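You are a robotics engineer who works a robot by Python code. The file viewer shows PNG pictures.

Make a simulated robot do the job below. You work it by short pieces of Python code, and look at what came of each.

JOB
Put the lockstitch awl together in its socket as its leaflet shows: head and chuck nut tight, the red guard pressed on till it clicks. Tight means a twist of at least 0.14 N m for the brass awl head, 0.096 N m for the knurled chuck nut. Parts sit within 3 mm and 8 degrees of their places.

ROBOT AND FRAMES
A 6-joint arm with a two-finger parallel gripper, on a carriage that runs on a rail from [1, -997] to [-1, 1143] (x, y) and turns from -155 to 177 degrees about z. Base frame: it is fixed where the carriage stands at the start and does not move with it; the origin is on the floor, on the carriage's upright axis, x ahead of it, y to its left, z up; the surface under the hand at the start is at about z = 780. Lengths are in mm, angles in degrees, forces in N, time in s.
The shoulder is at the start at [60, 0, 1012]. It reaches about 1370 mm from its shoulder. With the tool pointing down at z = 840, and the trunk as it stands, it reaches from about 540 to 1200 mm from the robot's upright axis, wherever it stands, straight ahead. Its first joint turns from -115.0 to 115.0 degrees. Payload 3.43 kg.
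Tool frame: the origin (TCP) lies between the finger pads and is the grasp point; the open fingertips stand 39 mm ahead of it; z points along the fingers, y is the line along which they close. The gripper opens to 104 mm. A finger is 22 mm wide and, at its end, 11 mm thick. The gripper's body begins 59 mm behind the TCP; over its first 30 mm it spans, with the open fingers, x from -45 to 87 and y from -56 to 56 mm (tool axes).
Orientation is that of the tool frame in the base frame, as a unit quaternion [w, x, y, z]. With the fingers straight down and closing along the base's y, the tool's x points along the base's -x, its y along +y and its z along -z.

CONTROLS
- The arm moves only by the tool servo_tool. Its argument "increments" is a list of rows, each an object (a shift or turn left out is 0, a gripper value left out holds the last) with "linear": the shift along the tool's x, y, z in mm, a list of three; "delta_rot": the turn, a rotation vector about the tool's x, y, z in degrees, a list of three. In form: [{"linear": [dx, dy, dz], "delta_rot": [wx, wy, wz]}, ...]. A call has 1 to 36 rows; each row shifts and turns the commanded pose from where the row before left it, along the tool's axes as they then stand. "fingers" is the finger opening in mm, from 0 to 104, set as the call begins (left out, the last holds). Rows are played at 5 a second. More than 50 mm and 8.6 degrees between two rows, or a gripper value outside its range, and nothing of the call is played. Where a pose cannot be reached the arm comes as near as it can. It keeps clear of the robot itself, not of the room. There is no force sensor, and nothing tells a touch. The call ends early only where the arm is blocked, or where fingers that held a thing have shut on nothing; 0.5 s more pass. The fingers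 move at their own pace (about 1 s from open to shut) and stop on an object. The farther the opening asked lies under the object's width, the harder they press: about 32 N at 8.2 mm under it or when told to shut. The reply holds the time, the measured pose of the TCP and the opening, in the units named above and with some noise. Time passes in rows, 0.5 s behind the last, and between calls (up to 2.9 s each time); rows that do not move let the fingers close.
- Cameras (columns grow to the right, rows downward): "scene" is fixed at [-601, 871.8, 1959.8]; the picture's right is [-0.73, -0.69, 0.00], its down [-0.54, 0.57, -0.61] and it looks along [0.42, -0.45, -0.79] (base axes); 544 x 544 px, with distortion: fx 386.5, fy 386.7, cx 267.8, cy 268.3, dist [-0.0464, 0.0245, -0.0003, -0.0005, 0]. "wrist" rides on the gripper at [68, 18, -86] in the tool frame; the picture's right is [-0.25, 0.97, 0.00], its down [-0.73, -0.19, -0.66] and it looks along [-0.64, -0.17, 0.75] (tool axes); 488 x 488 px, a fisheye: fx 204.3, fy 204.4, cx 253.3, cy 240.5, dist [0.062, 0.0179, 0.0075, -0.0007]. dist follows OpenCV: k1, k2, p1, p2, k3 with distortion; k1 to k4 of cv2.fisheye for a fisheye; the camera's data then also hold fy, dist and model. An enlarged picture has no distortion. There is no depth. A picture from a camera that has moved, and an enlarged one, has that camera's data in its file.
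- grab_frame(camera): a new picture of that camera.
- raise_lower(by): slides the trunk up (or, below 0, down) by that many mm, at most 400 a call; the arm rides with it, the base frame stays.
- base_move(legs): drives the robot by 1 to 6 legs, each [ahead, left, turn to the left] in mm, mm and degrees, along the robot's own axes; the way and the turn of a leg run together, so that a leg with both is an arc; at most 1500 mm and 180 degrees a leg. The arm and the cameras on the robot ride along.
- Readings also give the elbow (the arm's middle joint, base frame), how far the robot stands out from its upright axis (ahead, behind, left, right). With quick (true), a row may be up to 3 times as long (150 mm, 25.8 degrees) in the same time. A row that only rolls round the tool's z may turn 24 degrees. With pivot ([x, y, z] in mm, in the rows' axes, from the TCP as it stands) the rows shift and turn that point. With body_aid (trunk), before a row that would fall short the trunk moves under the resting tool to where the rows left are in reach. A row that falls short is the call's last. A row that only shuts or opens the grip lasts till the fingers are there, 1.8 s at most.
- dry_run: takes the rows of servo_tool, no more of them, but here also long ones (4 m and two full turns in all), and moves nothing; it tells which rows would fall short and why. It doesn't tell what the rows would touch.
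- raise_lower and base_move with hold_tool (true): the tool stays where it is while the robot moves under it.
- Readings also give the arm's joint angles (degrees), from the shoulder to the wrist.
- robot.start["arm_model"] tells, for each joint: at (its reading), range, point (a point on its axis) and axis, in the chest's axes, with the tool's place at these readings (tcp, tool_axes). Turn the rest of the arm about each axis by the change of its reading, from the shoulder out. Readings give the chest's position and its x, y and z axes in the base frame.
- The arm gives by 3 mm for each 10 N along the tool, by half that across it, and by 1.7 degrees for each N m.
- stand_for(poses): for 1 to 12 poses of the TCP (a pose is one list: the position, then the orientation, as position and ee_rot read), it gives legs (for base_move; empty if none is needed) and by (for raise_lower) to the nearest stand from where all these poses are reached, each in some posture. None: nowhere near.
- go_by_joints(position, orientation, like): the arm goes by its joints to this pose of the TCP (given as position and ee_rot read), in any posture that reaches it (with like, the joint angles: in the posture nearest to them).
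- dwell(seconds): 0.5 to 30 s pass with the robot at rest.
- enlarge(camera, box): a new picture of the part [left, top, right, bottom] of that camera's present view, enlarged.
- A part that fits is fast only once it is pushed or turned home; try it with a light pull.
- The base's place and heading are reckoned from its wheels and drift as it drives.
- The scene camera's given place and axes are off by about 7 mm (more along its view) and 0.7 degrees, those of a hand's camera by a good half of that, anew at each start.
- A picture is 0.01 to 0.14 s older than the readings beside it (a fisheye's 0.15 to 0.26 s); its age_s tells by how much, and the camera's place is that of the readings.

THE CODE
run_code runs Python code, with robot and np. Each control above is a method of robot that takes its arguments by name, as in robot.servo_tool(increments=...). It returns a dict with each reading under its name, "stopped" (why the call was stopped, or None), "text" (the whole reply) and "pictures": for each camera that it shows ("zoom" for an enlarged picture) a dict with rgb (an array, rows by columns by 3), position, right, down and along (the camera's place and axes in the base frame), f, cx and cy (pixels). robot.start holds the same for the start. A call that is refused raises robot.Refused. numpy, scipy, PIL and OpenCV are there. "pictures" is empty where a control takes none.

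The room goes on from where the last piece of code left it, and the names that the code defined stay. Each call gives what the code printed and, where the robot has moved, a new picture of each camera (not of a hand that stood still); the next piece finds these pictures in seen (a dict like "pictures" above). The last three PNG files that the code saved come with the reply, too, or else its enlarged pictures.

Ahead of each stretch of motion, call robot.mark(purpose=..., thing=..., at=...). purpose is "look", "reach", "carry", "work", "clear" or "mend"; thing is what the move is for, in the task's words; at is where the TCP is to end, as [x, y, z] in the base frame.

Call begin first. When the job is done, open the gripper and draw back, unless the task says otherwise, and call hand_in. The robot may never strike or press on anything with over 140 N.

Request:
begin()

```text
The code runs in /workdir/runs/start0.
time: 0.0
position: [963.2, -214.0, 1110.8]
ee_rot: [0.0, 0.0, 1.0, -0.001]
opening: 104.0
joint angles: [13.3, 42.2, 0.0, 74.8, 0.0, 63.1, -13.3]
elbow: [543.1, -113.4, 1493.3]
trunk travel left (down, up): [-627.0, 363.0]
robot x, y, heading: [-2.4, -0.4, 0.1]
stands out: [1027.0, 249.0, 1373.0, 1228.0]
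chest position: [-0.7, -0.2, 1012.9]
chest axes: [[1.0, 0.0, 0.0], [0.0, 1.0, 0.0], [0.0, 0.0, 1.0]]
at 0 s; pictures: scene, wrist
```

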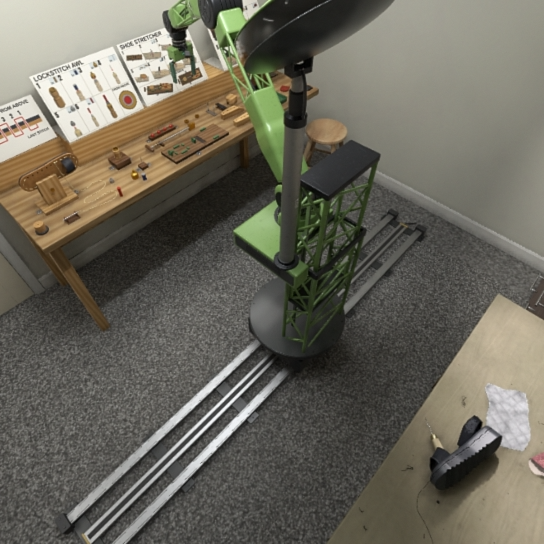

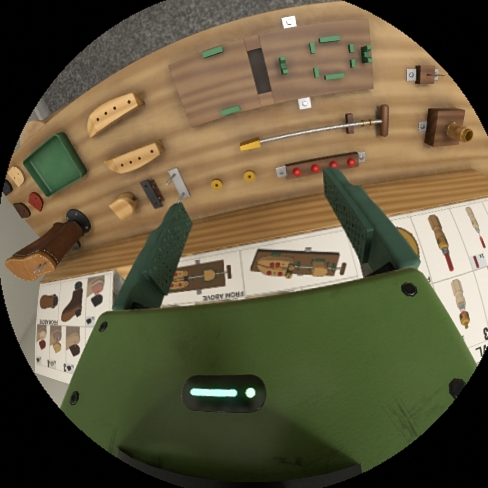

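```python
from PIL import Image
import cv2
print(robot.start.keys())
print(robot.start['arm_model'])
for k,v in robot.start['pictures'].items():
    print(k,{a:b for a,b in v.items() if a!='rgb'})
def zoom(cam,box,name):
    r=robot.enlarge(camera=cam,box=box)
    p=r['pictures']['zoom']
    Image.fromarray(p['rgb']).save(name+'.png')
    return p
a=zoom('scene',[25,45,145,145],'leaf')
b=zoom('scene',[80,130,170,220],'parts')
c=zoom('scene',[0,90,170,260],'left')
print({k:v for k,v in a.items() if k!='rgb'},a['rgb'].shape)
```

```text
dict_keys(['stopped', 'text', 'time', 'position', 'ee_rot', 'opening', 'joint angles', 'elbow', 'trunk travel left (down, up)', 'robot x, y, heading', 'stands out', 'chest position', 'chest axes', 'pictures', 'arm_model'])
{'at': [13.3, 42.16, 0.0, 74.76, 0.0, 63.08, -13.31], 'range': [[-112.0, 112.0], [-18.0, 155.0], [0.0, 0.0], [2.0, 147.0], [-164.0, 164.0], [-115.0, 115.0], [-172.0, 172.0]], 'point': [[60.0, 0.0, -100.0], [60.0, 0.0, 0.0], [195.2, -32.0, 153.4], [544.2, -114.5, 480.3], [692.4, -149.5, 455.0], [963.8, -213.7, 313.4], [963.8, -213.7, 243.4]], 'axis': [[0.0, 0.0, -1.0], [0.2301, 0.9732, 0.0], [0.0, 0.0, 0.0], [0.2301, 0.9732, 0.0], [0.8677, -0.2051, -0.4528], [0.2301, 0.9732, 0.0], [0.0, 0.0, -1.0]], 'slides': [False, False, False, False, False, False, False], 'tcp': [963.8, -213.7, 98.9], 'tool_axes': [[-1.0, -0.0001, 0.0], [-0.0001, 1.0, 0.0], [0.0, 0.0, -1.0]]}
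scene {'position': array([-601. ,  871.8, 1959.8]), 'right': array([-0.7265, -0.6872,  0.    ]), 'down': array([-0.5421,  0.573 , -0.6146]), 'along': array([ 0.4224, -0.4465, -0.7888]), 'f': 386.5, 'cx': 267.8, 'cy': 268.3, 'fy': 386.7, 'dist': array([-0.0464,  0.0245, -0.0003, -0.0005,  0.    ]), 'model': 'radial', 'age_s': 0.026}
wrist {'position': array([ 894.5, -196.6, 1197.5]), 'right': array([0.253 , 0.9675, 0.0011]), 'down': array([ 0.7294, -0.1915,  0.6567]), 'along': array([ 0.6356, -0.1653, -0.754 ]), 'f': 204.3, 'cx': 253.3, 'cy': 240.5, 'fy': 204.4, 'dist': array([ 0.062 ,  0.0179,  0.0075, -0.0007]), 'model': 'fisheye', 'age_s': 0.187}
{'position': array([-601. ,  871.8, 1959.8]), 'right': array([-0.7265, -0.6872,  0.    ]), 'down': array([-0.5421,  0.573 , -0.6146]), 'along': array([ 0.4224, -0.4465, -0.7888]), 'f': 1697.1, 'cx': 1087.2, 'cy': 1044.5, 'age_s': 0.026} (544, 544, 3)
at 0 s; pictures: leaf.png, parts.png, left.png
```

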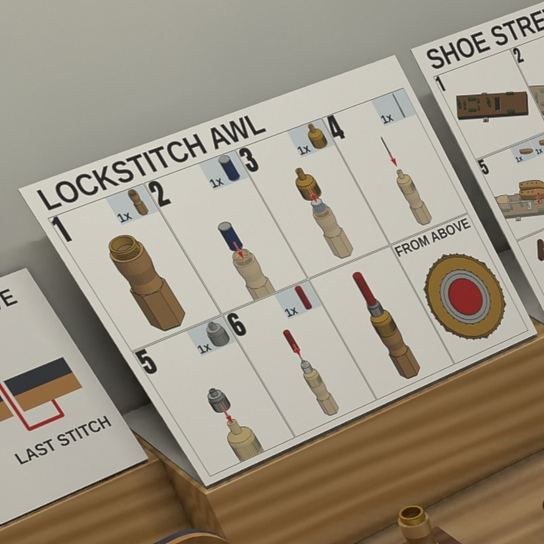

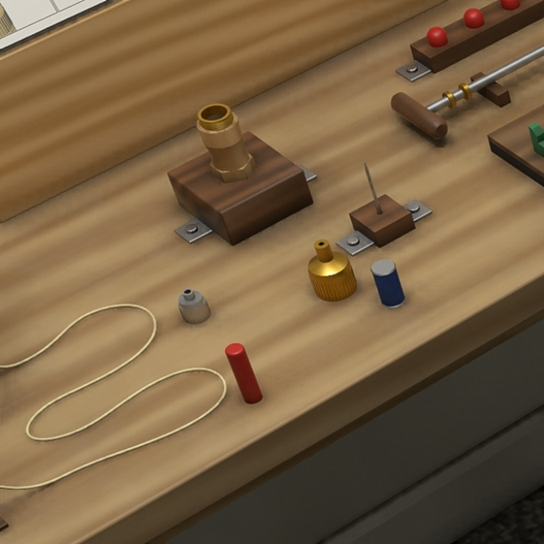

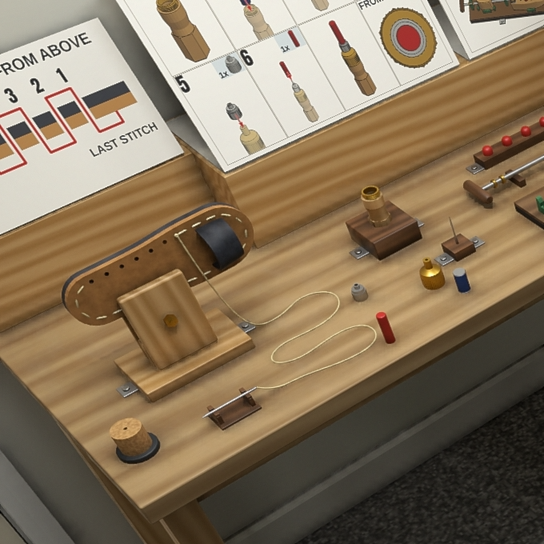

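```python
a=zoom('scene',[50,62,100,112],'l1')
b=zoom('scene',[85,58,135,108],'l2')
c=zoom('scene',[55,95,110,150],'l3')
```

```text
at 0 s; pictures: l1.png, l2.png, l3.png
```

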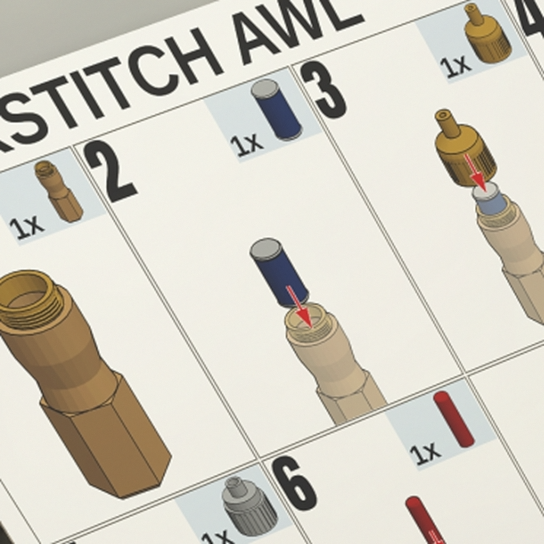

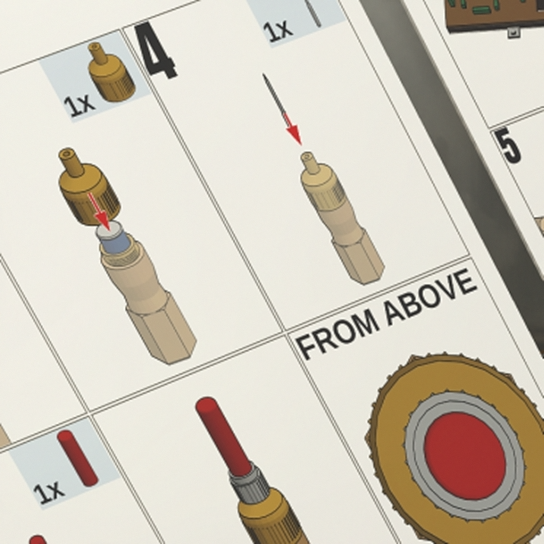

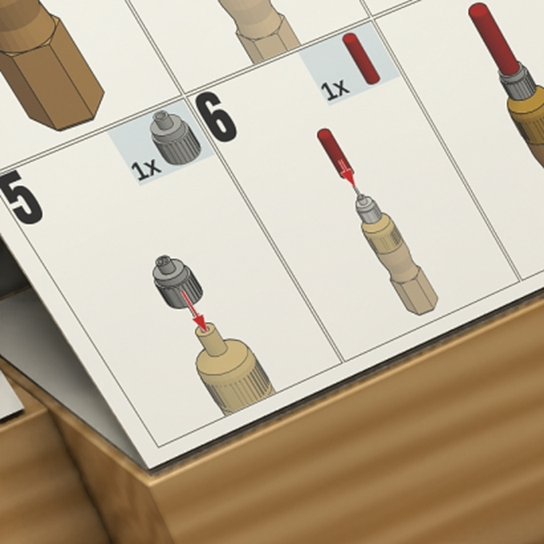

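```python
s1=zoom('scene',[102,138,152,188],'s1')
s2=zoom('scene',[100,160,150,210],'s2')
w1=zoom('wrist',[400,50,488,170],'w1')
print({k:v for k,v in w1.items() if k!='rgb'},w1['rgb'].shape)
```

```text
{'position': array([ 894.5, -196.6, 1197.5]), 'right': array([0.253 , 0.9675, 0.0011]), 'down': array([ 0.7294, -0.1915,  0.6567]), 'along': array([ 0.6356, -0.1653, -0.754 ]), 'f': 282.1, 'cx': -117.1, 'cy': 604.8, 'age_s': 0.187} (488, 488, 3)
at 0 s; pictures: s1.png, s2.png, w1.png
```

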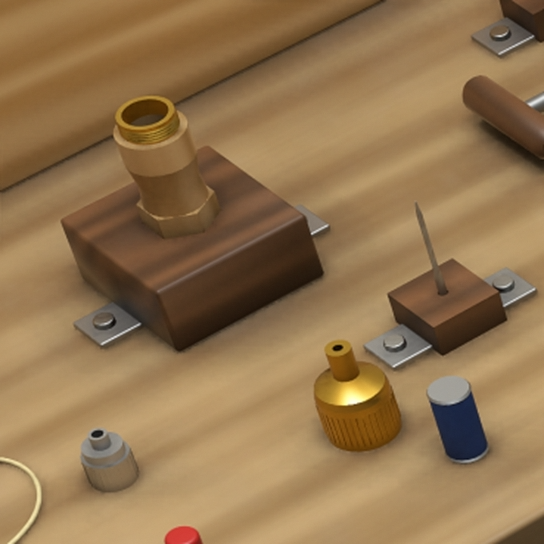

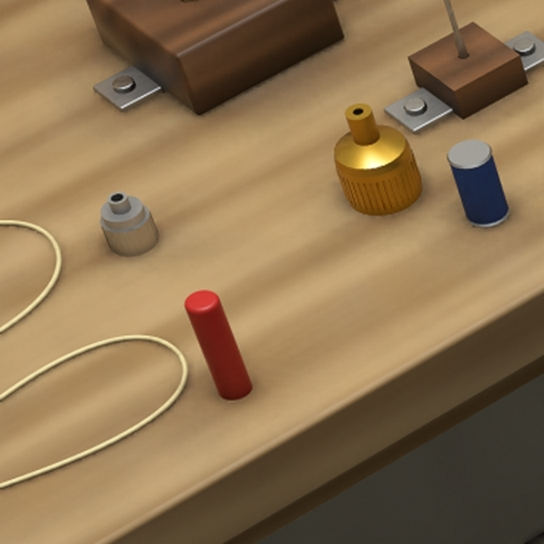

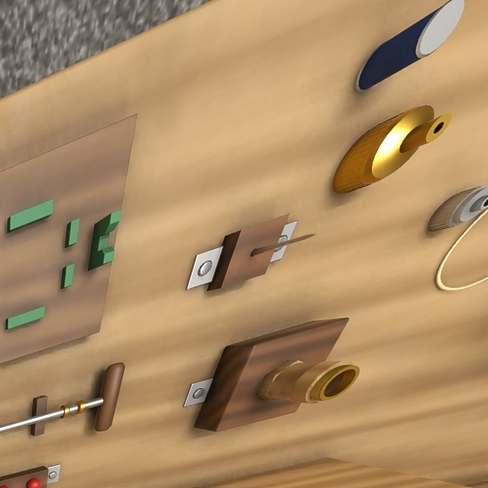

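```python
from scipy.spatial.transform import Rotation as Rot
np.set_printoptions(precision=2,suppress=True)
def ray(p,u,v):
    x=(u-p['cx'])/p['f']; y=(v-p['cy'])/p.get('fy',p['f'])
    m=p.get('model')
    if m=='fisheye':
        K=np.array([[p['f'],0,p['cx']],[0,p['fy'],p['cy']],[0,0,1]])
        x,y=cv2.fisheye.undistortPoints(np.array([[[u,v]]],float),K,np.array(p['dist'],float))[0,0]
    elif m=='radial':
        K=np.array([[p['f'],0,p['cx']],[0,p['fy'],p['cy']],[0,0,1]])
        x,y=cv2.undistortPoints(np.array([[[u,v]]],float),K,np.array(p['dist'],float))[0,0]
    d=x*np.array(p['right'])+y*np.array(p['down'])+np.array(p['along'])
    return np.array(p['position'],float),d/np.linalg.norm(d)
def onz(p,u,v,z):
    o,d=ray(p,u,v); return o+d*(z-o[2])/d[2]
def tri(*rs):
    A=np.zeros((3,3));b=np.zeros(3)
    for o,d in rs:
        M=np.eye(3)-np.outer(d,d);A+=M;b+=M@o
    x=np.linalg.solve(A,b)
    return x,[round(float(np.linalg.norm(np.cross(x-o,d))),2) for o,d in rs]
def proj(p,X):
    X=np.array(X,float)-p['position']
    c=np.stack([X@p['right'],X@p['down'],X@p['along']],-1)
    x=c[...,0]/c[...,2];y=c[...,1]/c[...,2]
    if p.get('model')=='fisheye':
        r=np.hypot(x,y);t=np.arctan(r);k=p['dist']
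        td=t*(1+k[0]*t**2+k[1]*t**4+k[2]*t**6+k[3]*t**8); x=x*td/r;y=y*td/r
    return np.stack([p['cx']+p['f']*x,p['cy']+p.get('fy',p['f'])*y],-1)
for n,a,b in [('handle top',(146,116),(339,381)),('needle tip',(417,203),(314,234)),('needle base',(442,292),(253,252)),('head top',(338,347),(438,127)),('spool top',(449,389),(441,27)),('screwR',(502,283),(205,268))]:
    print(n,tri(ray(s1,*a),ray(w1,*b)))
for n,a in [('head',(362,425)),('spool',(466,449)),('nut',(113,474))]:
    print(n,onz(s1,*a,780))
print('guard',onz(s2,235,389,780))
print('edge',onz(s2,544,300,780),onz(s2,130,544,780))
```

```text
handle top (array([1021.73,  221.41,  857.58]), [3.24, 3.24])
needle tip (array([911.29, 159.48, 833.97]), [3.72, 3.72])
needle base (array([911.94, 159.69, 785.24]), [4.39, 4.39])
head top (array([875.95, 232.08, 814.11]), [3.9, 3.9])
spool top (array([829.44, 209.34, 803.81]), [3.7, 3.7])
screwR (array([912.22, 129.51, 773.86]), [4.36, 4.36])
head [870.9 238.5 780. ]
spool [823.29 216.34 780.  ]
nut [922.56 333.79 780.  ]
guard [804.6  358.85 780.  ]
edge [756.23 233.81 780.  ] [754.57 442.37 780.  ]
at 0 s; pictures: none, as the robot has not moved
```

```python
for i in range(5):
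    r=robot.grab_frame(camera='wrist')
    p=r['pictures']['wrist']
    print(p['position'],np.array2string(p['along'],precision=4),np.array2string(p['right'],precision=4))
print(r.keys()); print(r['text'])
f0=zoom('wrist',[130,110,390,370],'f0')
print({k:v for k,v in f0.items() if k!='rgb'})
s3=zoom('scene',[60,70,200,210],'s3')
w2=zoom('wrist',[300,100,488,330],'w2')
```

```text
[ 894.5 -196.6 1197.5] [ 0.6356 -0.1653 -0.754 ] [0.253  0.9675 0.0011]
[ 894.5 -196.6 1197.5] [ 0.6356 -0.1653 -0.754 ] [0.253  0.9675 0.0011]
[ 894.5 -196.6 1197.5] [ 0.6356 -0.1653 -0.754 ] [0.253  0.9675 0.0011]
[ 894.5 -196.6 1197.5] [ 0.6356 -0.1653 -0.754 ] [0.253  0.9675 0.0011]
[ 894.5 -196.6 1197.5] [ 0.6356 -0.1653 -0.754 ] [0.253  0.9675 0.0011]
dict_keys(['stopped', 'text', 'taken', 'pictures'])
taken
{'position': array([ 894.5, -196.6, 1197.5]), 'right': array([0.25, 0.97, 0.  ]), 'down': array([ 0.73, -0.19,  0.66]), 'along': array([ 0.64, -0.17, -0.75]), 'f': 298.3, 'cx': 228.2, 'cy': 245.0, 'age_s': 0.187}
at 0 s; pictures: f0.png, s3.png, w2.png
```

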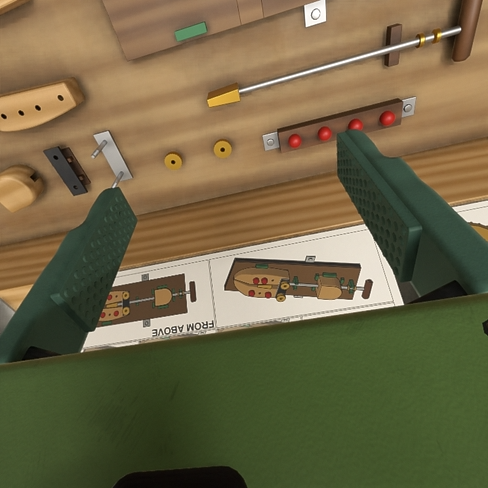

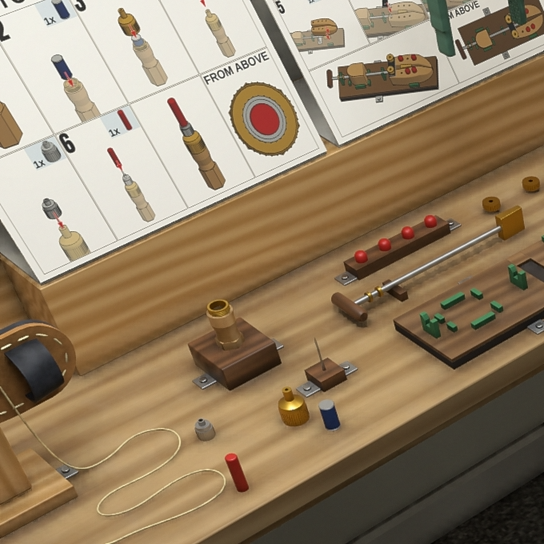

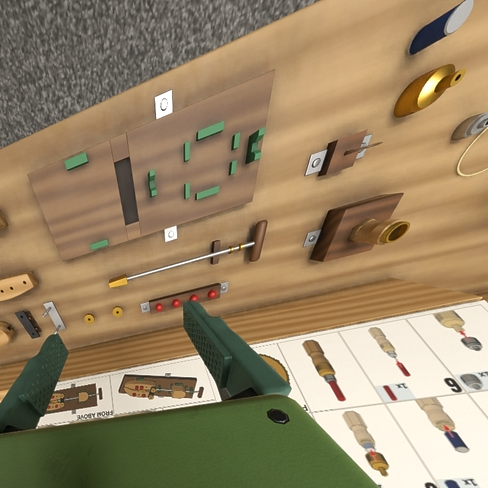

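```python
for uv in [(80,372),(300,262),(530,160)]: print('board foot',onz(s3,*uv,775))
def onx(p,u,v,x):
    o,d=ray(p,u,v); return o+d*(x-o[0])/d[0]
xb=onz(s3,300,262,775)[0]
print(onx(s3,42,283,xb),onx(s3,326,152,xb))
print(onz(w2,390,279,775),onz(w2,100,338,775))
V={}
V['0a']=zoom('wrist',[400,55,455,100],'a')
V['0b']=zoom('wrist',[410,100,480,160],'b')
V['0c']=zoom('wrist',[275,5,385,115],'c')
for k in V: print({a:b for a,b in V[k].items() if a!='rgb'})
```

```text
board foot [1156.12  374.76  775.  ]
board foot [1156.21   35.37  775.  ]
board foot [1127.76 -358.63  775.  ]
[1156.21  370.53  904.82] [1156.21  -47.98  903.84]
[1150.1   367.63  775.  ] [1129.87 -318.69  775.  ]
{'position': array([ 894.5, -196.6, 1197.5]), 'right': array([0.25, 0.97, 0.  ]), 'down': array([ 0.73, -0.19,  0.66]), 'along': array([ 0.64, -0.17, -0.75]), 'f': 399.6, 'cx': -369.3, 'cy': 856.9, 'age_s': 0.187}
{'position': array([ 894.5, -196.6, 1197.5]), 'right': array([0.25, 0.97, 0.  ]), 'down': array([ 0.73, -0.19,  0.66]), 'along': array([ 0.64, -0.17, -0.75]), 'f': 294.8, 'cx': -144.5, 'cy': 632.1, 'age_s': 0.187}
{'position': array([ 894.5, -196.6, 1197.5]), 'right': array([0.25, 0.97, 0.  ]), 'down': array([ 0.73, -0.19,  0.66]), 'along': array([ 0.64, -0.17, -0.75]), 'f': 240.9, 'cx': -28.8, 'cy': 516.4, 'age_s': 0.187}
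at 0 s; pictures: a.png, b.png, c.png
```

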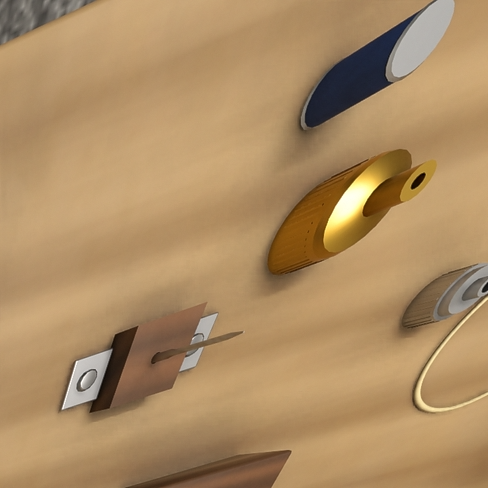

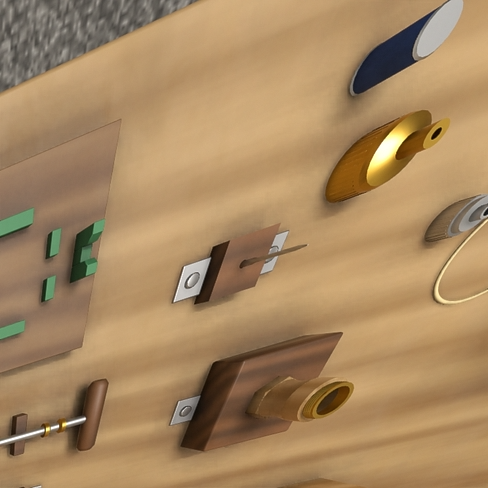

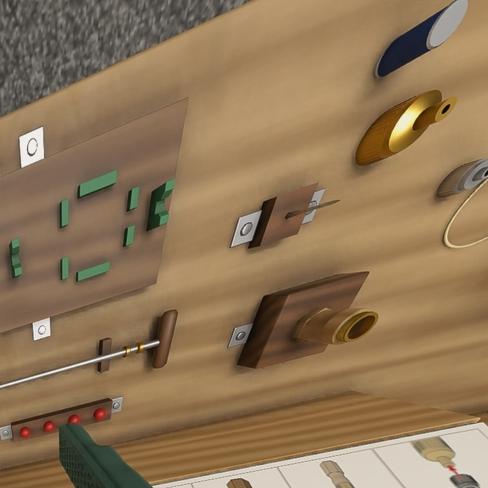

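```python
R0=np.diag([-1.,1.,-1.])
def Ryaw(y): return Rot.from_euler('z',y,degrees=True).as_matrix()@R0
CMD={'p':np.array([963.8,-213.7,1110.9]),'yaw':0.0}
LOG=[]
def q2R(q): return Rot.from_quat([q[1],q[2],q[3],q[0]]).as_matrix()
def report(r):
    Rm=q2R(r['ee_rot']); e=Rot.from_matrix(Rm@Ryaw(CMD['yaw']).T).as_rotvec(degrees=True)
    LOG.append(dict(cmd=CMD['p'].copy(),yaw=CMD['yaw'],pos=np.array(r['position']),R=Rm,op=r['opening'],j=r['joint angles'],t=r['time']))
    print('t',r['time'],'cmd',CMD['p'],round(CMD['yaw'],1),'err',np.array(r['position'])-CMD['p'],'rot',e,'open',r['opening'],'j',r['joint angles'],'chest',r['chest position'],'stop',r['stopped'])
def rows_for(path):
    rows=[];p=CMD['p'].copy();y=CMD['yaw']
    for (p2,y2) in path:
        p2=np.array(p2,float)
        rows.append({'linear':[float(v) for v in Ryaw(y).T@(p2-p)],'delta_rot':[0.,0.,float(-(y2-y))]})
        p,y=p2,y2
    return rows,p,y
def play(path,fingers=None,**kw):
    rows,p,y=rows_for(path)
    if fingers is not None: kw['fingers']=float(fingers)
    r=robot.servo_tool(increments=rows,**kw)
    CMD['p']=p;CMD['yaw']=y
    report(r); return r
def mkpath(pts,yaw=None,step=35,ystep=8,n=None,ease=True,smooth=0):
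    P=np.array([CMD['p']]+[np.array(q,float) for q in pts])
    for _ in range(smooth):
        Q=[P[0]]
        for i in range(len(P)-1):
            if i>0: Q.append(.75*P[i]+.25*P[i+1])
            if i<len(P)-2: Q.append(.25*P[i]+.75*P[i+1])
        Q.append(P[-1]);P=np.array(Q)
    y0=CMD['yaw']; yaw=y0 if yaw is None else yaw
    L=np.r_[0,np.cumsum(np.linalg.norm(np.diff(P,axis=0),axis=1))]
    def prof(n):
        w=np.minimum(1,np.minimum(np.arange(n)+1,n-np.arange(n))/2.5) if ease else np.ones(n)
        return w/w.sum()
    if n is None:
        n=1
        while prof(n).max()*L[-1]>step or prof(n).max()*abs(yaw-y0)>ystep: n+=1
    s=np.cumsum(prof(n))
    return [(np.array([np.interp(t*L[-1],L,P[:,k]) for k in range(3)]),y0+t*(yaw-y0)) for t in s]
def move(*pts,yaw=None,fingers=None,**kw):
    return play(mkpath(pts,yaw,**kw),fingers)
LM={'handle':[1021,221,857],'needle':[911,159,805],'head':[876,232,800],'spool':[829,209,792],'nut':[928,328,785],'guard':[810,353,800],'block':[1021,221,800]}
VIEW={}
def zoomat(X,half,cam='wrist',base=None,name=None):
    if base is None: base=robot.grab_frame(camera=cam)['pictures'][cam]
    u,v=proj(base,X); W=base['rgb'].shape[0]
    u=np.clip(u,half,W-half);v=np.clip(v,half,W-half)
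    p=robot.enlarge(camera=cam,box=[int(round(u-half)),int(round(v-half)),int(round(u+half)),int(round(v+half))])['pictures']['zoom']
    if name: Image.fromarray(p['rgb']).save(name+'.png')
    return p
def capture(tag,extra={}):
    base=robot.grab_frame(camera='wrist')['pictures']['wrist']
    d={'full':base,'cmd':CMD['p'].copy(),'yaw':CMD['yaw'],'log':LOG[-1] if LOG else None}
    for k,X in {**LM,**extra}.items():
        rel=np.array(X)-base['position']; dist=np.linalg.norm(rel)
        if rel@base['along']/dist<0.35: continue
        size={'block':75,'needle':48}.get(k,30)
        try: d[k]=zoomat(X,max(20,204*size/dist),base=base)
        except robot.Refused as e: print(k,e)
    VIEW[tag]=d; return d
def sheet(ps,name,cols=3):
    ims=[cv2.resize(p['rgb'],(488,488)) if isinstance(p,dict) else p for p in ps]
    while len(ims)%cols: ims.append(np.zeros_like(ims[0]))
    Image.fromarray(np.vstack([np.hstack(ims[i:i+cols]) for i in range(0,len(ims),cols)])).save(name+'.png')
capture('v0')
robot.mark(purpose='reach',thing='blue thread spool',at=[829,209,835])
r=move([876,62,993],fingers=50)
d=capture('v1')
sheet([d[k] for k in ['block','needle','head','spool']],'a',2)
```

```text
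t 2.7 cmd [876.  62. 993.] 0.0 err [-0.9 -0.9 -0.7] rot [-0.23  0.    0.  ] open 49.4 j [-4.4, 39.3, 0.0, 98.4, -0.1, 42.3, 4.4] chest [-0.7, -0.3, 1012.9] stop None
at 3 s; pictures: scene, wrist, a.png
```

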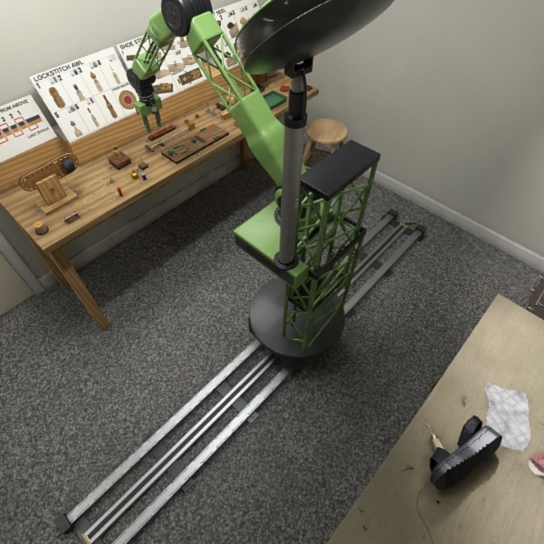

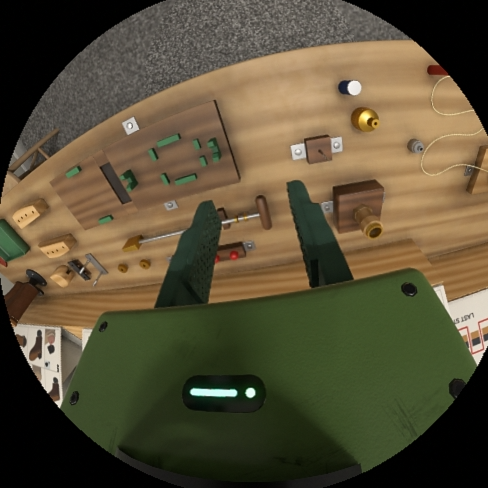

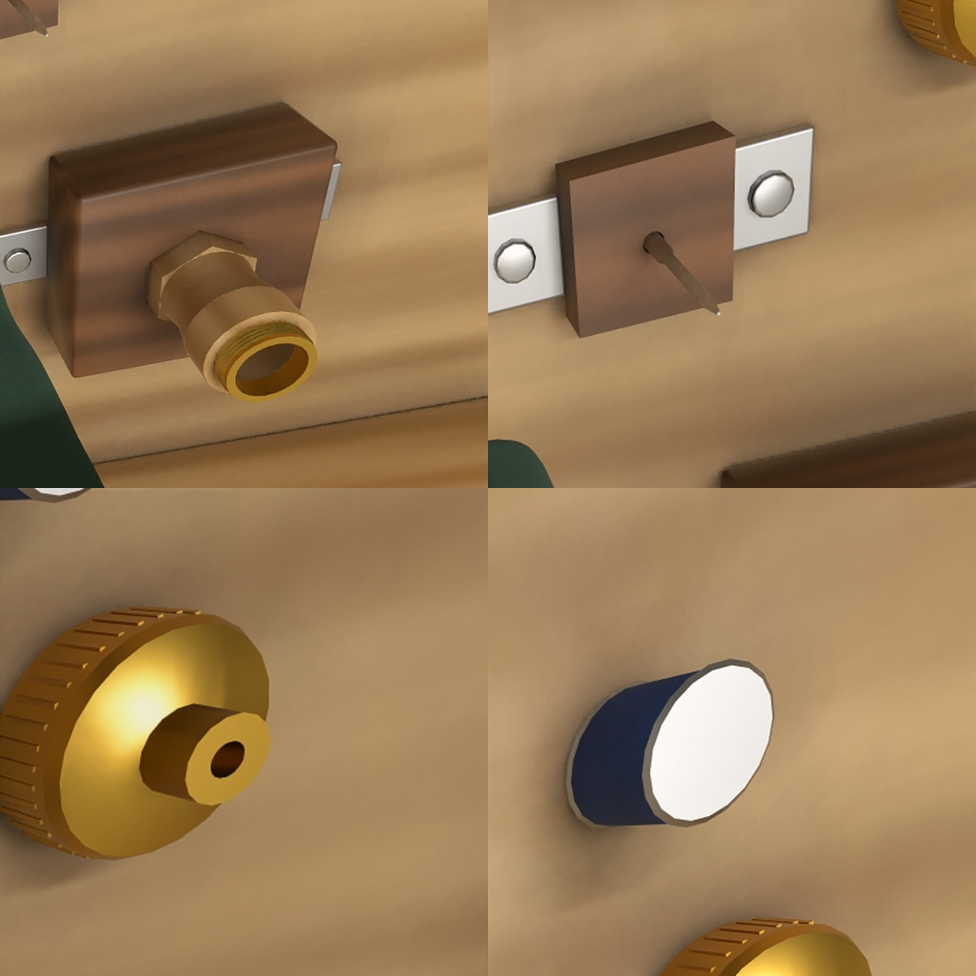

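```python
d=VIEW['v1']
for n,k,a,b in [('handle top','block',(272,367),(339,381)),('needle tip','needle',(718-488,313),(314,234)),('needle base','needle',(654-488,243),(253,252)),('head top','head',(228,759-488),(438,127)),('spool top','spool',(712-488,743-488),(441,27)),('screwR','needle',(516-488,262),(205,268))]:
    print(n,tri(ray(d[k],*a),ray(w1,*b)))
sheet([VIEW['v0'][k] for k in ['block','needle','head']]+[d[k] for k in ['handle','nut','guard']],'a',3)
n1=zoomat([914,160,815],14,name='b')
n2=zoom('scene',[132,153,152,173],'c')
```

```text
handle top (array([1017.3 ,  211.97,  862.22]), [0.12, 0.12])
needle tip (array([908.31, 152.2 , 837.01]), [0.45, 0.45])
needle base (array([908.51, 152.09, 788.63]), [0.44, 0.44])
head top (array([873.24, 225.69, 815.49]), [0.48, 0.48])
spool top (array([826.71, 203.25, 805.28]), [1.0, 1.0])
screwR (array([908.57, 122.04, 777.65]), [0.68, 0.68])
at 3 s; pictures: a.png, b.png, c.png
```

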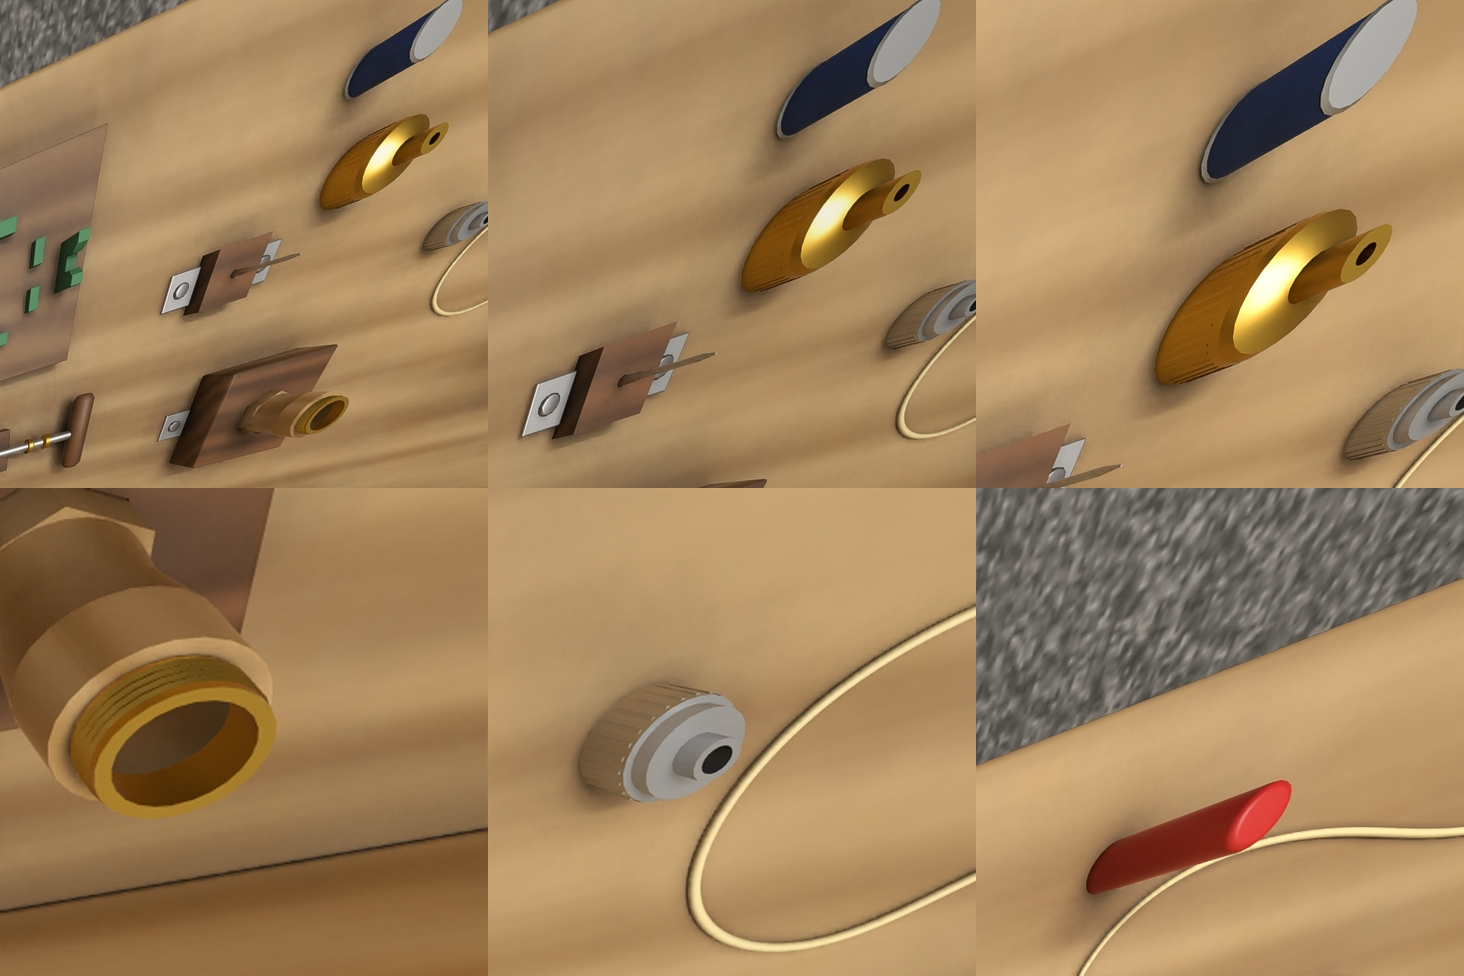

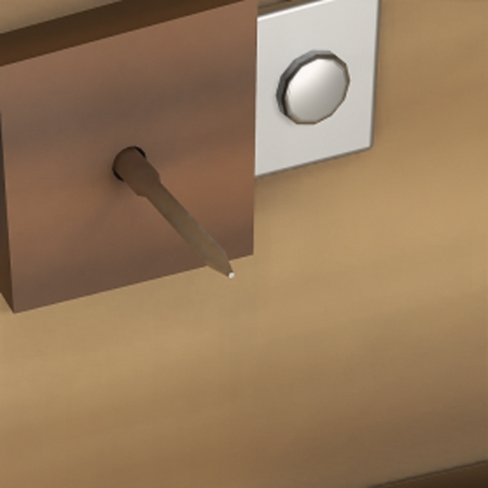

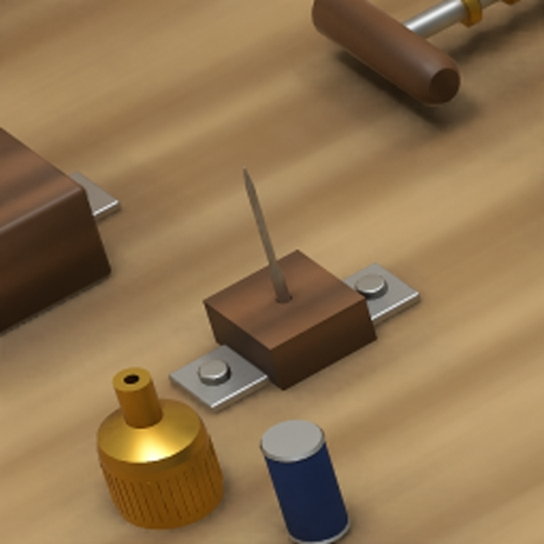

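```python
LM={'handle':[1017,212,858],'needle':[908,152,800],'head':[873,226,800],'spool':[827,203,792],'nut':[925,323,785],'guard':[808,348,800],'block':[1017,212,805]}
r=move([827,203,880])
d=capture('v2')
sheet([d[k] for k in ['block','needle','head','spool','handle','nut']],'a',3)
```

```text
t 4.6 cmd [827. 203. 880.] 0.0 err [-1.1  1.8  0.9] rot [-0.11  0.    0.  ] open 49.4 j [-15.0, 44.8, 0.0, 104.7, -0.1, 30.5, 15.1] chest [-0.7, -0.4, 1012.9] stop None
at 5 s; pictures: scene, wrist, a.png
```

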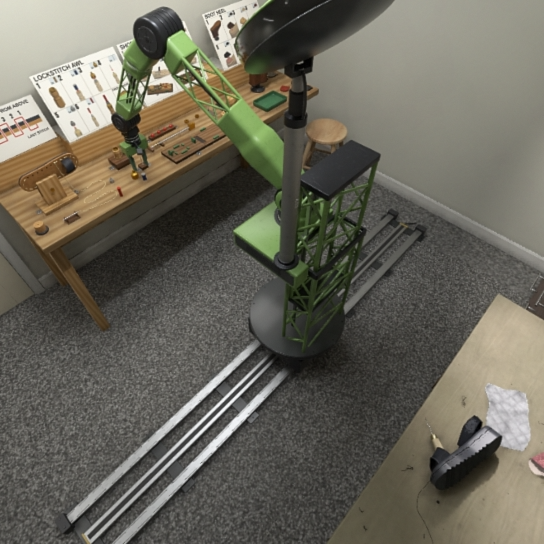

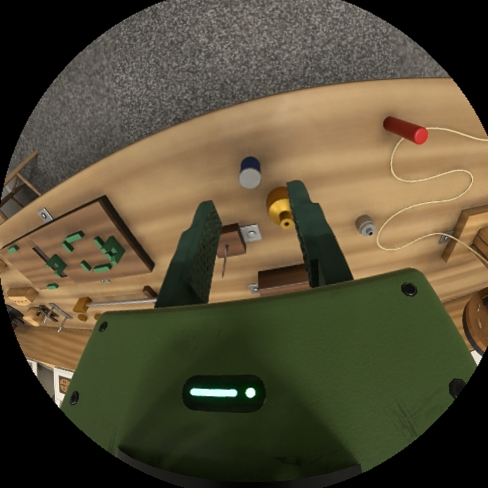

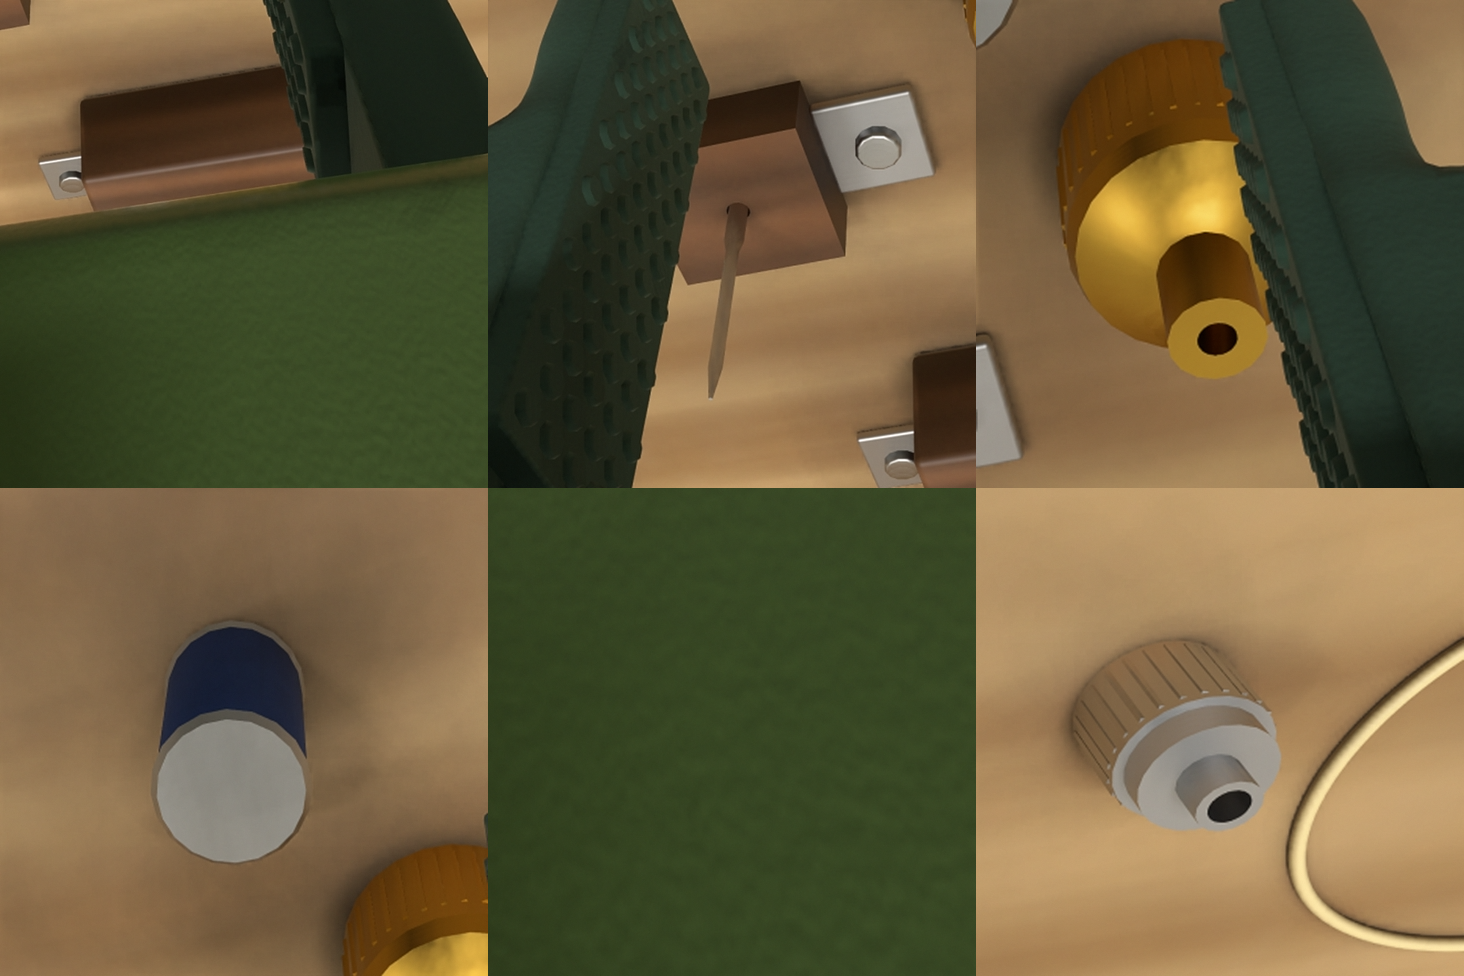

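```python
for t in ['v1','v2']:
    L=VIEW[t]['log'];p=VIEW[t]['full']
    print(L['R'].T@(p['position']-L['pos']), np.array2string(L['R'].T@np.array([p['right'],p['down'],p['along']]).T,precision=4))
fl=zoom('wrist',[175,190,245,260],'a'); fr=zoom('wrist',[265,170,335,240],'b'); fa=zoom('wrist',[180,165,340,325],'c')
VIEW['v2'].update(fl=fl,fr=fr,fa=fa)
for p,n in [(fl,'a'),(fr,'b'),(fa,'c')]:
    im=cv2.resize(p['rgb'],None,fx=2,fy=2,interpolation=cv2.INTER_CUBIC)
    Image.fromarray((255*(im/255.)**0.6).astype(np.uint8)).save(n+'.png')
```

```text
[ 69.6   17.95 -86.37] [[-0.2527 -0.7301 -0.6349]
 [ 0.9676 -0.1922 -0.164 ]
 [-0.0023 -0.6557  0.755 ]]
[ 67.9   17.92 -87.54] [[-0.2539 -0.7292 -0.6354]
 [ 0.9672 -0.1911 -0.1672]
 [ 0.0005 -0.6571  0.7538]]
at 5 s; pictures: a.png, b.png, c.png
```

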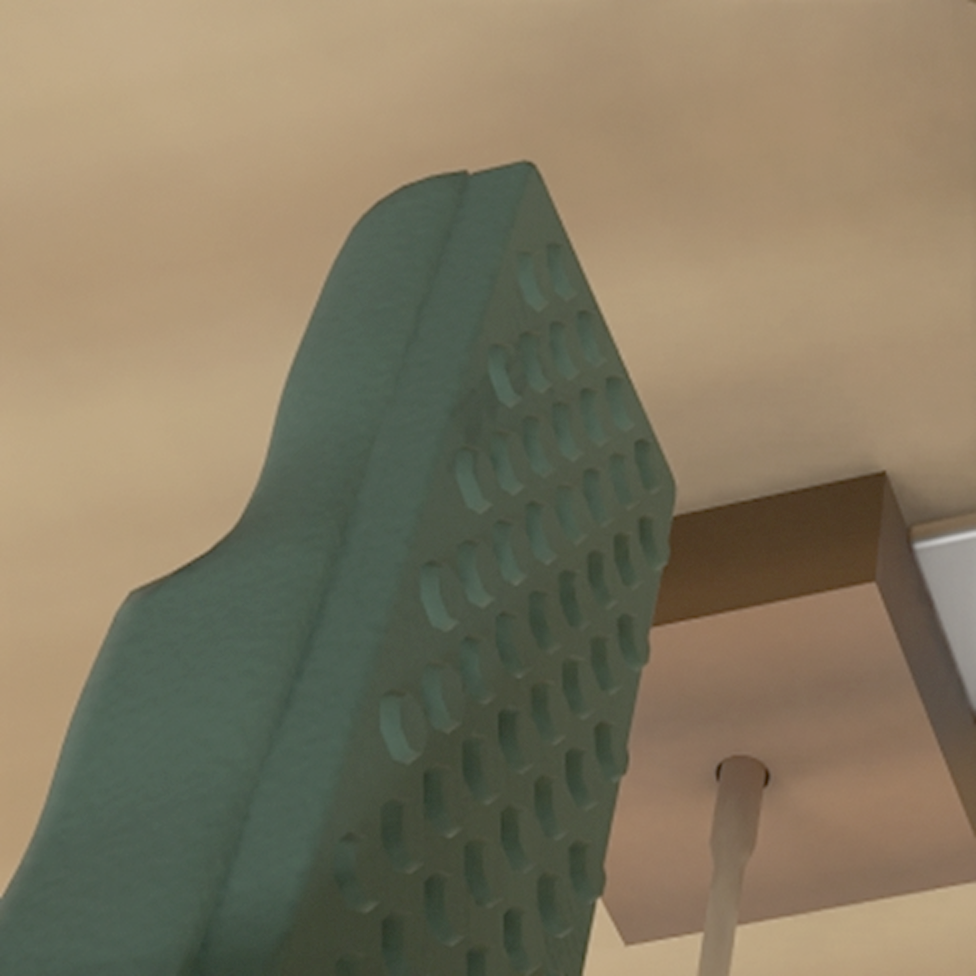

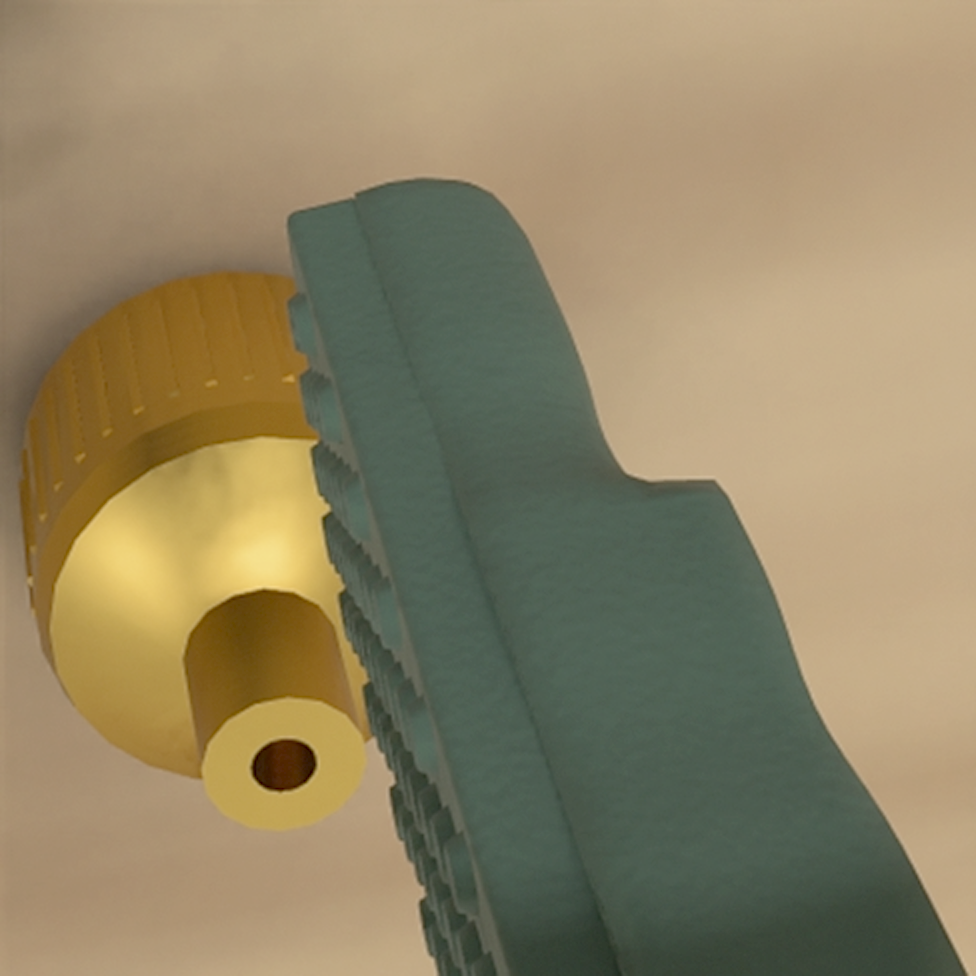

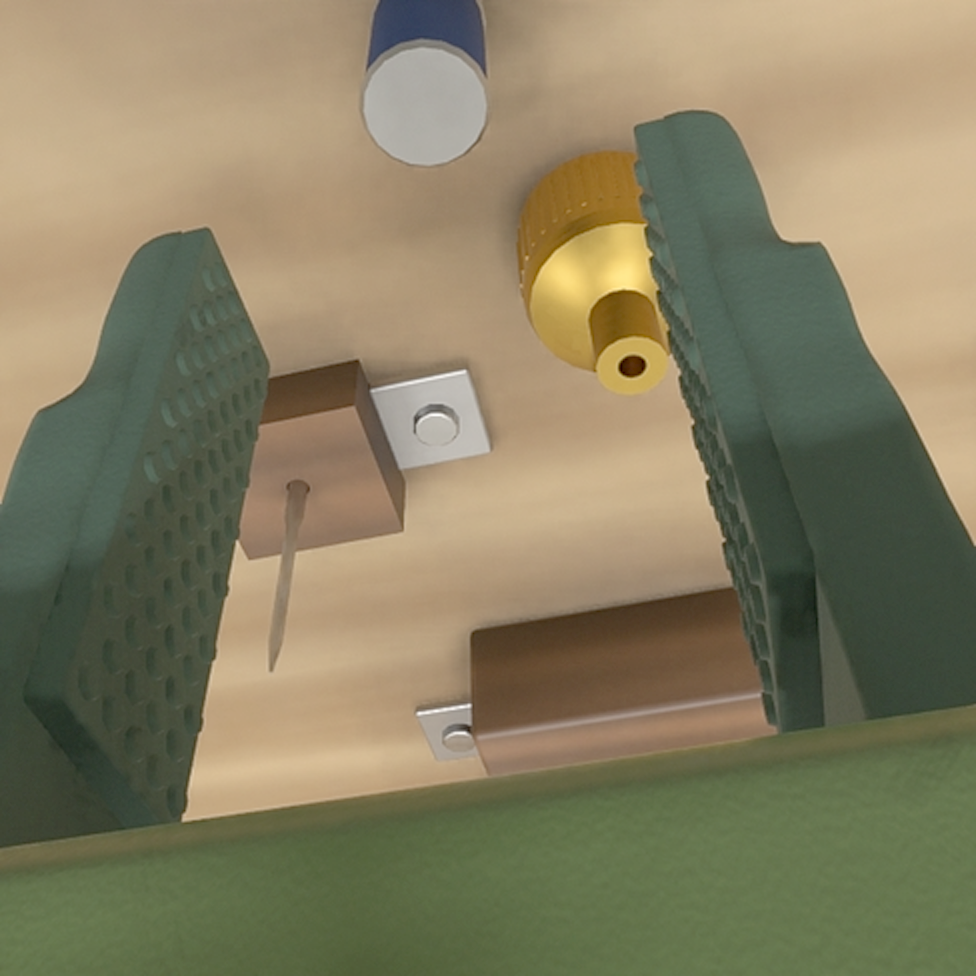

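```python
def Rc(p): return np.array([p['right'],p['down'],p['along']]).T
for t in ['v0','v1','v2']:
    p=VIEW[t]['full']
    print(p['position']-VIEW[t]['cmd'], Rot.from_matrix(Rc(p)@Rc(VIEW['v0']['full']).T).as_rotvec(degrees=True))
def toolray(p,u,v,view):
    o,d=ray(p,u,v); R=Ryaw(view['yaw']); return np.array([68,18,-86.]),R.T@d
def ony(r,y): return r[0]+r[1]*(y-r[0][1])/r[1][1]
v2=VIEW['v2'];v0=VIEW['v0']
# notch between pad and finger at the tip, and step on the finger back
for nm,a,b in [('notch',(467,171),(356,192)),('padcorner',(532,160),(287,214)),('step',(131,593),(717,481))]:
    ra=toolray(fl,a[0]/2-.25,a[1]/2-.25,v2); rb=toolray(fr,b[0]/2-.25,b[1]/2-.25,v2)
    print(nm,[ (r[0]+r[1]*(39-r[0][2])/r[1][2]) for r in (ra,rb)])
r_=toolray(fl,677/2,487/2,v2); print('far corner',r_[0]+r_[1]*(39-r_[0][2])/r_[1][2])
for uv in [(119,186),(137,220),(337,133)]:
    r_=toolray(f0,*uv,v0); print('open',r_[0]+r_[1]*(39-r_[0][2])/r_[1][2])
im=f0['rgb']
A=cv2.resize(im[170:250,80:160],None,fx=8,fy=8,interpolation=cv2.INTER_CUBIC);B=cv2.resize(im[115:195,320:400],None,fx=8,fy=8,interpolation=cv2.INTER_CUBIC)
Image.fromarray((255*(np.hstack([A,B])/255.)**0.6).astype(np.uint8)).save('a.png')
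```

```text
[-69.3  17.1  86.6] [-0.  0.  0.]
[-70.5  17.4  85.6] [-0.14  0.06  0.02]
[-69.   19.9  88.4] [-0.21  0.   -0.06]
notch [array([  7.04, -32.13,  39.  ]), array([ 6.99, 27.99, 39.  ])]
padcorner [array([  6.79, -28.55,  39.  ]), array([ 6.7 , 24.45, 39.  ])]
step [array([-14.41, -63.08,  39.  ]), array([-14.59,  44.9 ,  39.  ])]
far corner [-15.29 -28.64  39.  ]
open [ 11.64 -50.08  39.  ]
open [ -8.78 -50.73  39.  ]
open [11.26 50.43 39.  ]
at 5 s; pictures: a.png
```

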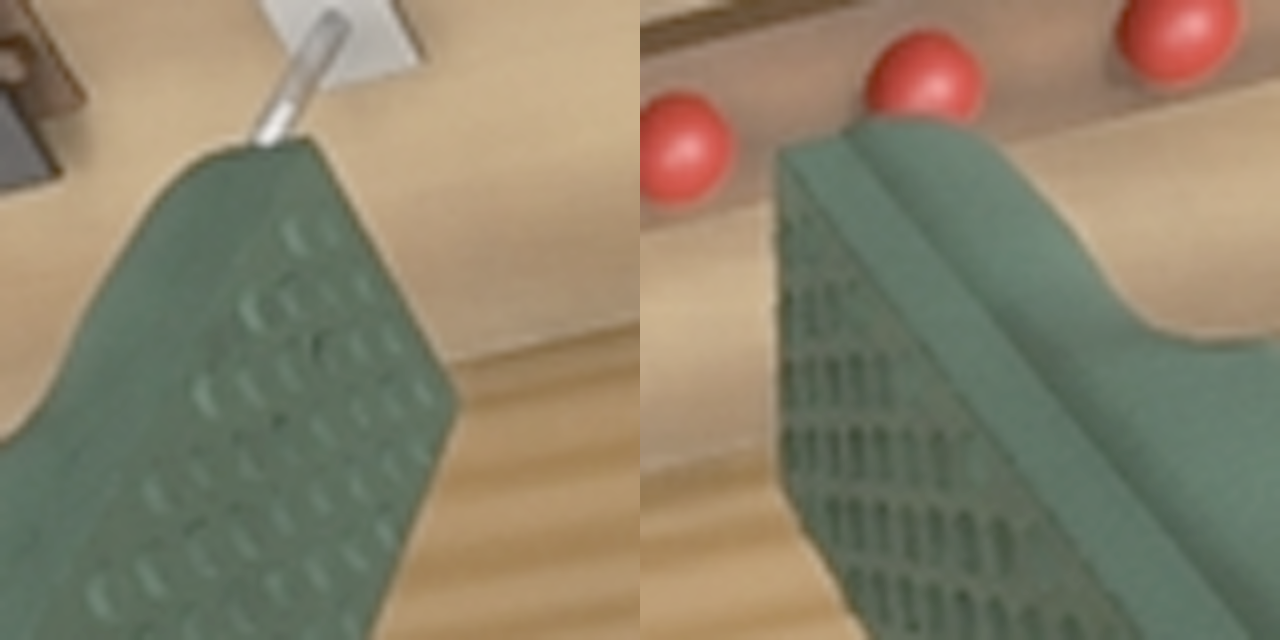

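```python
print(seen['wrist']['position'],robot.grab_frame(camera='wrist')['pictures']['wrist']['position'],v2['full']['position'],fl['position'])
r=robot.dry_run(increments=[{'linear':[0,0,1]}]); print(r)
r=robot.dwell(seconds=0.5); report(r); print(r['text'])
p=robot.grab_frame(camera='wrist')['pictures']['wrist']
print(p['position']-CMD['p'], Rot.from_matrix(Rc(p)@Rc(VIEW['v0']['full']).T).as_rotvec(degrees=True))
fa2=zoom('wrist',[180,165,340,325],'c')
g=lambda p:cv2.cvtColor(p['rgb'],cv2.COLOR_RGB2GRAY).astype(np.float32)
print(cv2.phaseCorrelate(g(fa)[0:280,140:310],g(fa2)[0:280,140:310]))
```

```text
[758.  222.9 968.4] [758.  222.9 968.4] [758.  222.9 968.4] [758.  222.9 968.4]
{'stopped': None, 'text': 'every row is in reach', 'every row is in reach': '', 'pictures': {}}
t 5.1 cmd [827. 203. 880.] 0.0 err [-1.1  1.9  1. ] rot [-0.11  0.    0.  ] open 49.4 j [-15.0, 44.8, 0.0, 104.7, 0.0, 30.5, 15.0] chest [-0.7, -0.2, 1012.9] stop None
time: 5.1
position: [825.9, 204.9, 881.0]
ee_rot: [0.0, 0.0, 1.0, -0.001]
opening: 49.4
joint angles: [-15.0, 44.8, 0.0, 104.7, 0.0, 30.5, 15.0]
elbow: [562.2, 133.5, 1470.0]
trunk travel left (down, up): [-627.0, 363.0]
robot x, y, heading: [-2.4, -0.4, 0.1]
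stands out: [894.0, 249.0, 1373.0, 1228.0]
chest position: [-0.7, -0.2, 1012.9]
chest axes: [[1.0, 0.0, 0.0], [0.0, 1.0, 0.0], [0.0, 0.0, 1.0]]
[-68.9  19.9  88.5] [-0.18  0.02 -0.05]
((0.8291279556470101, -0.11065078942419859), 0.9226679808563656)
at 5 s; pictures: scene, wrist, c.png
```

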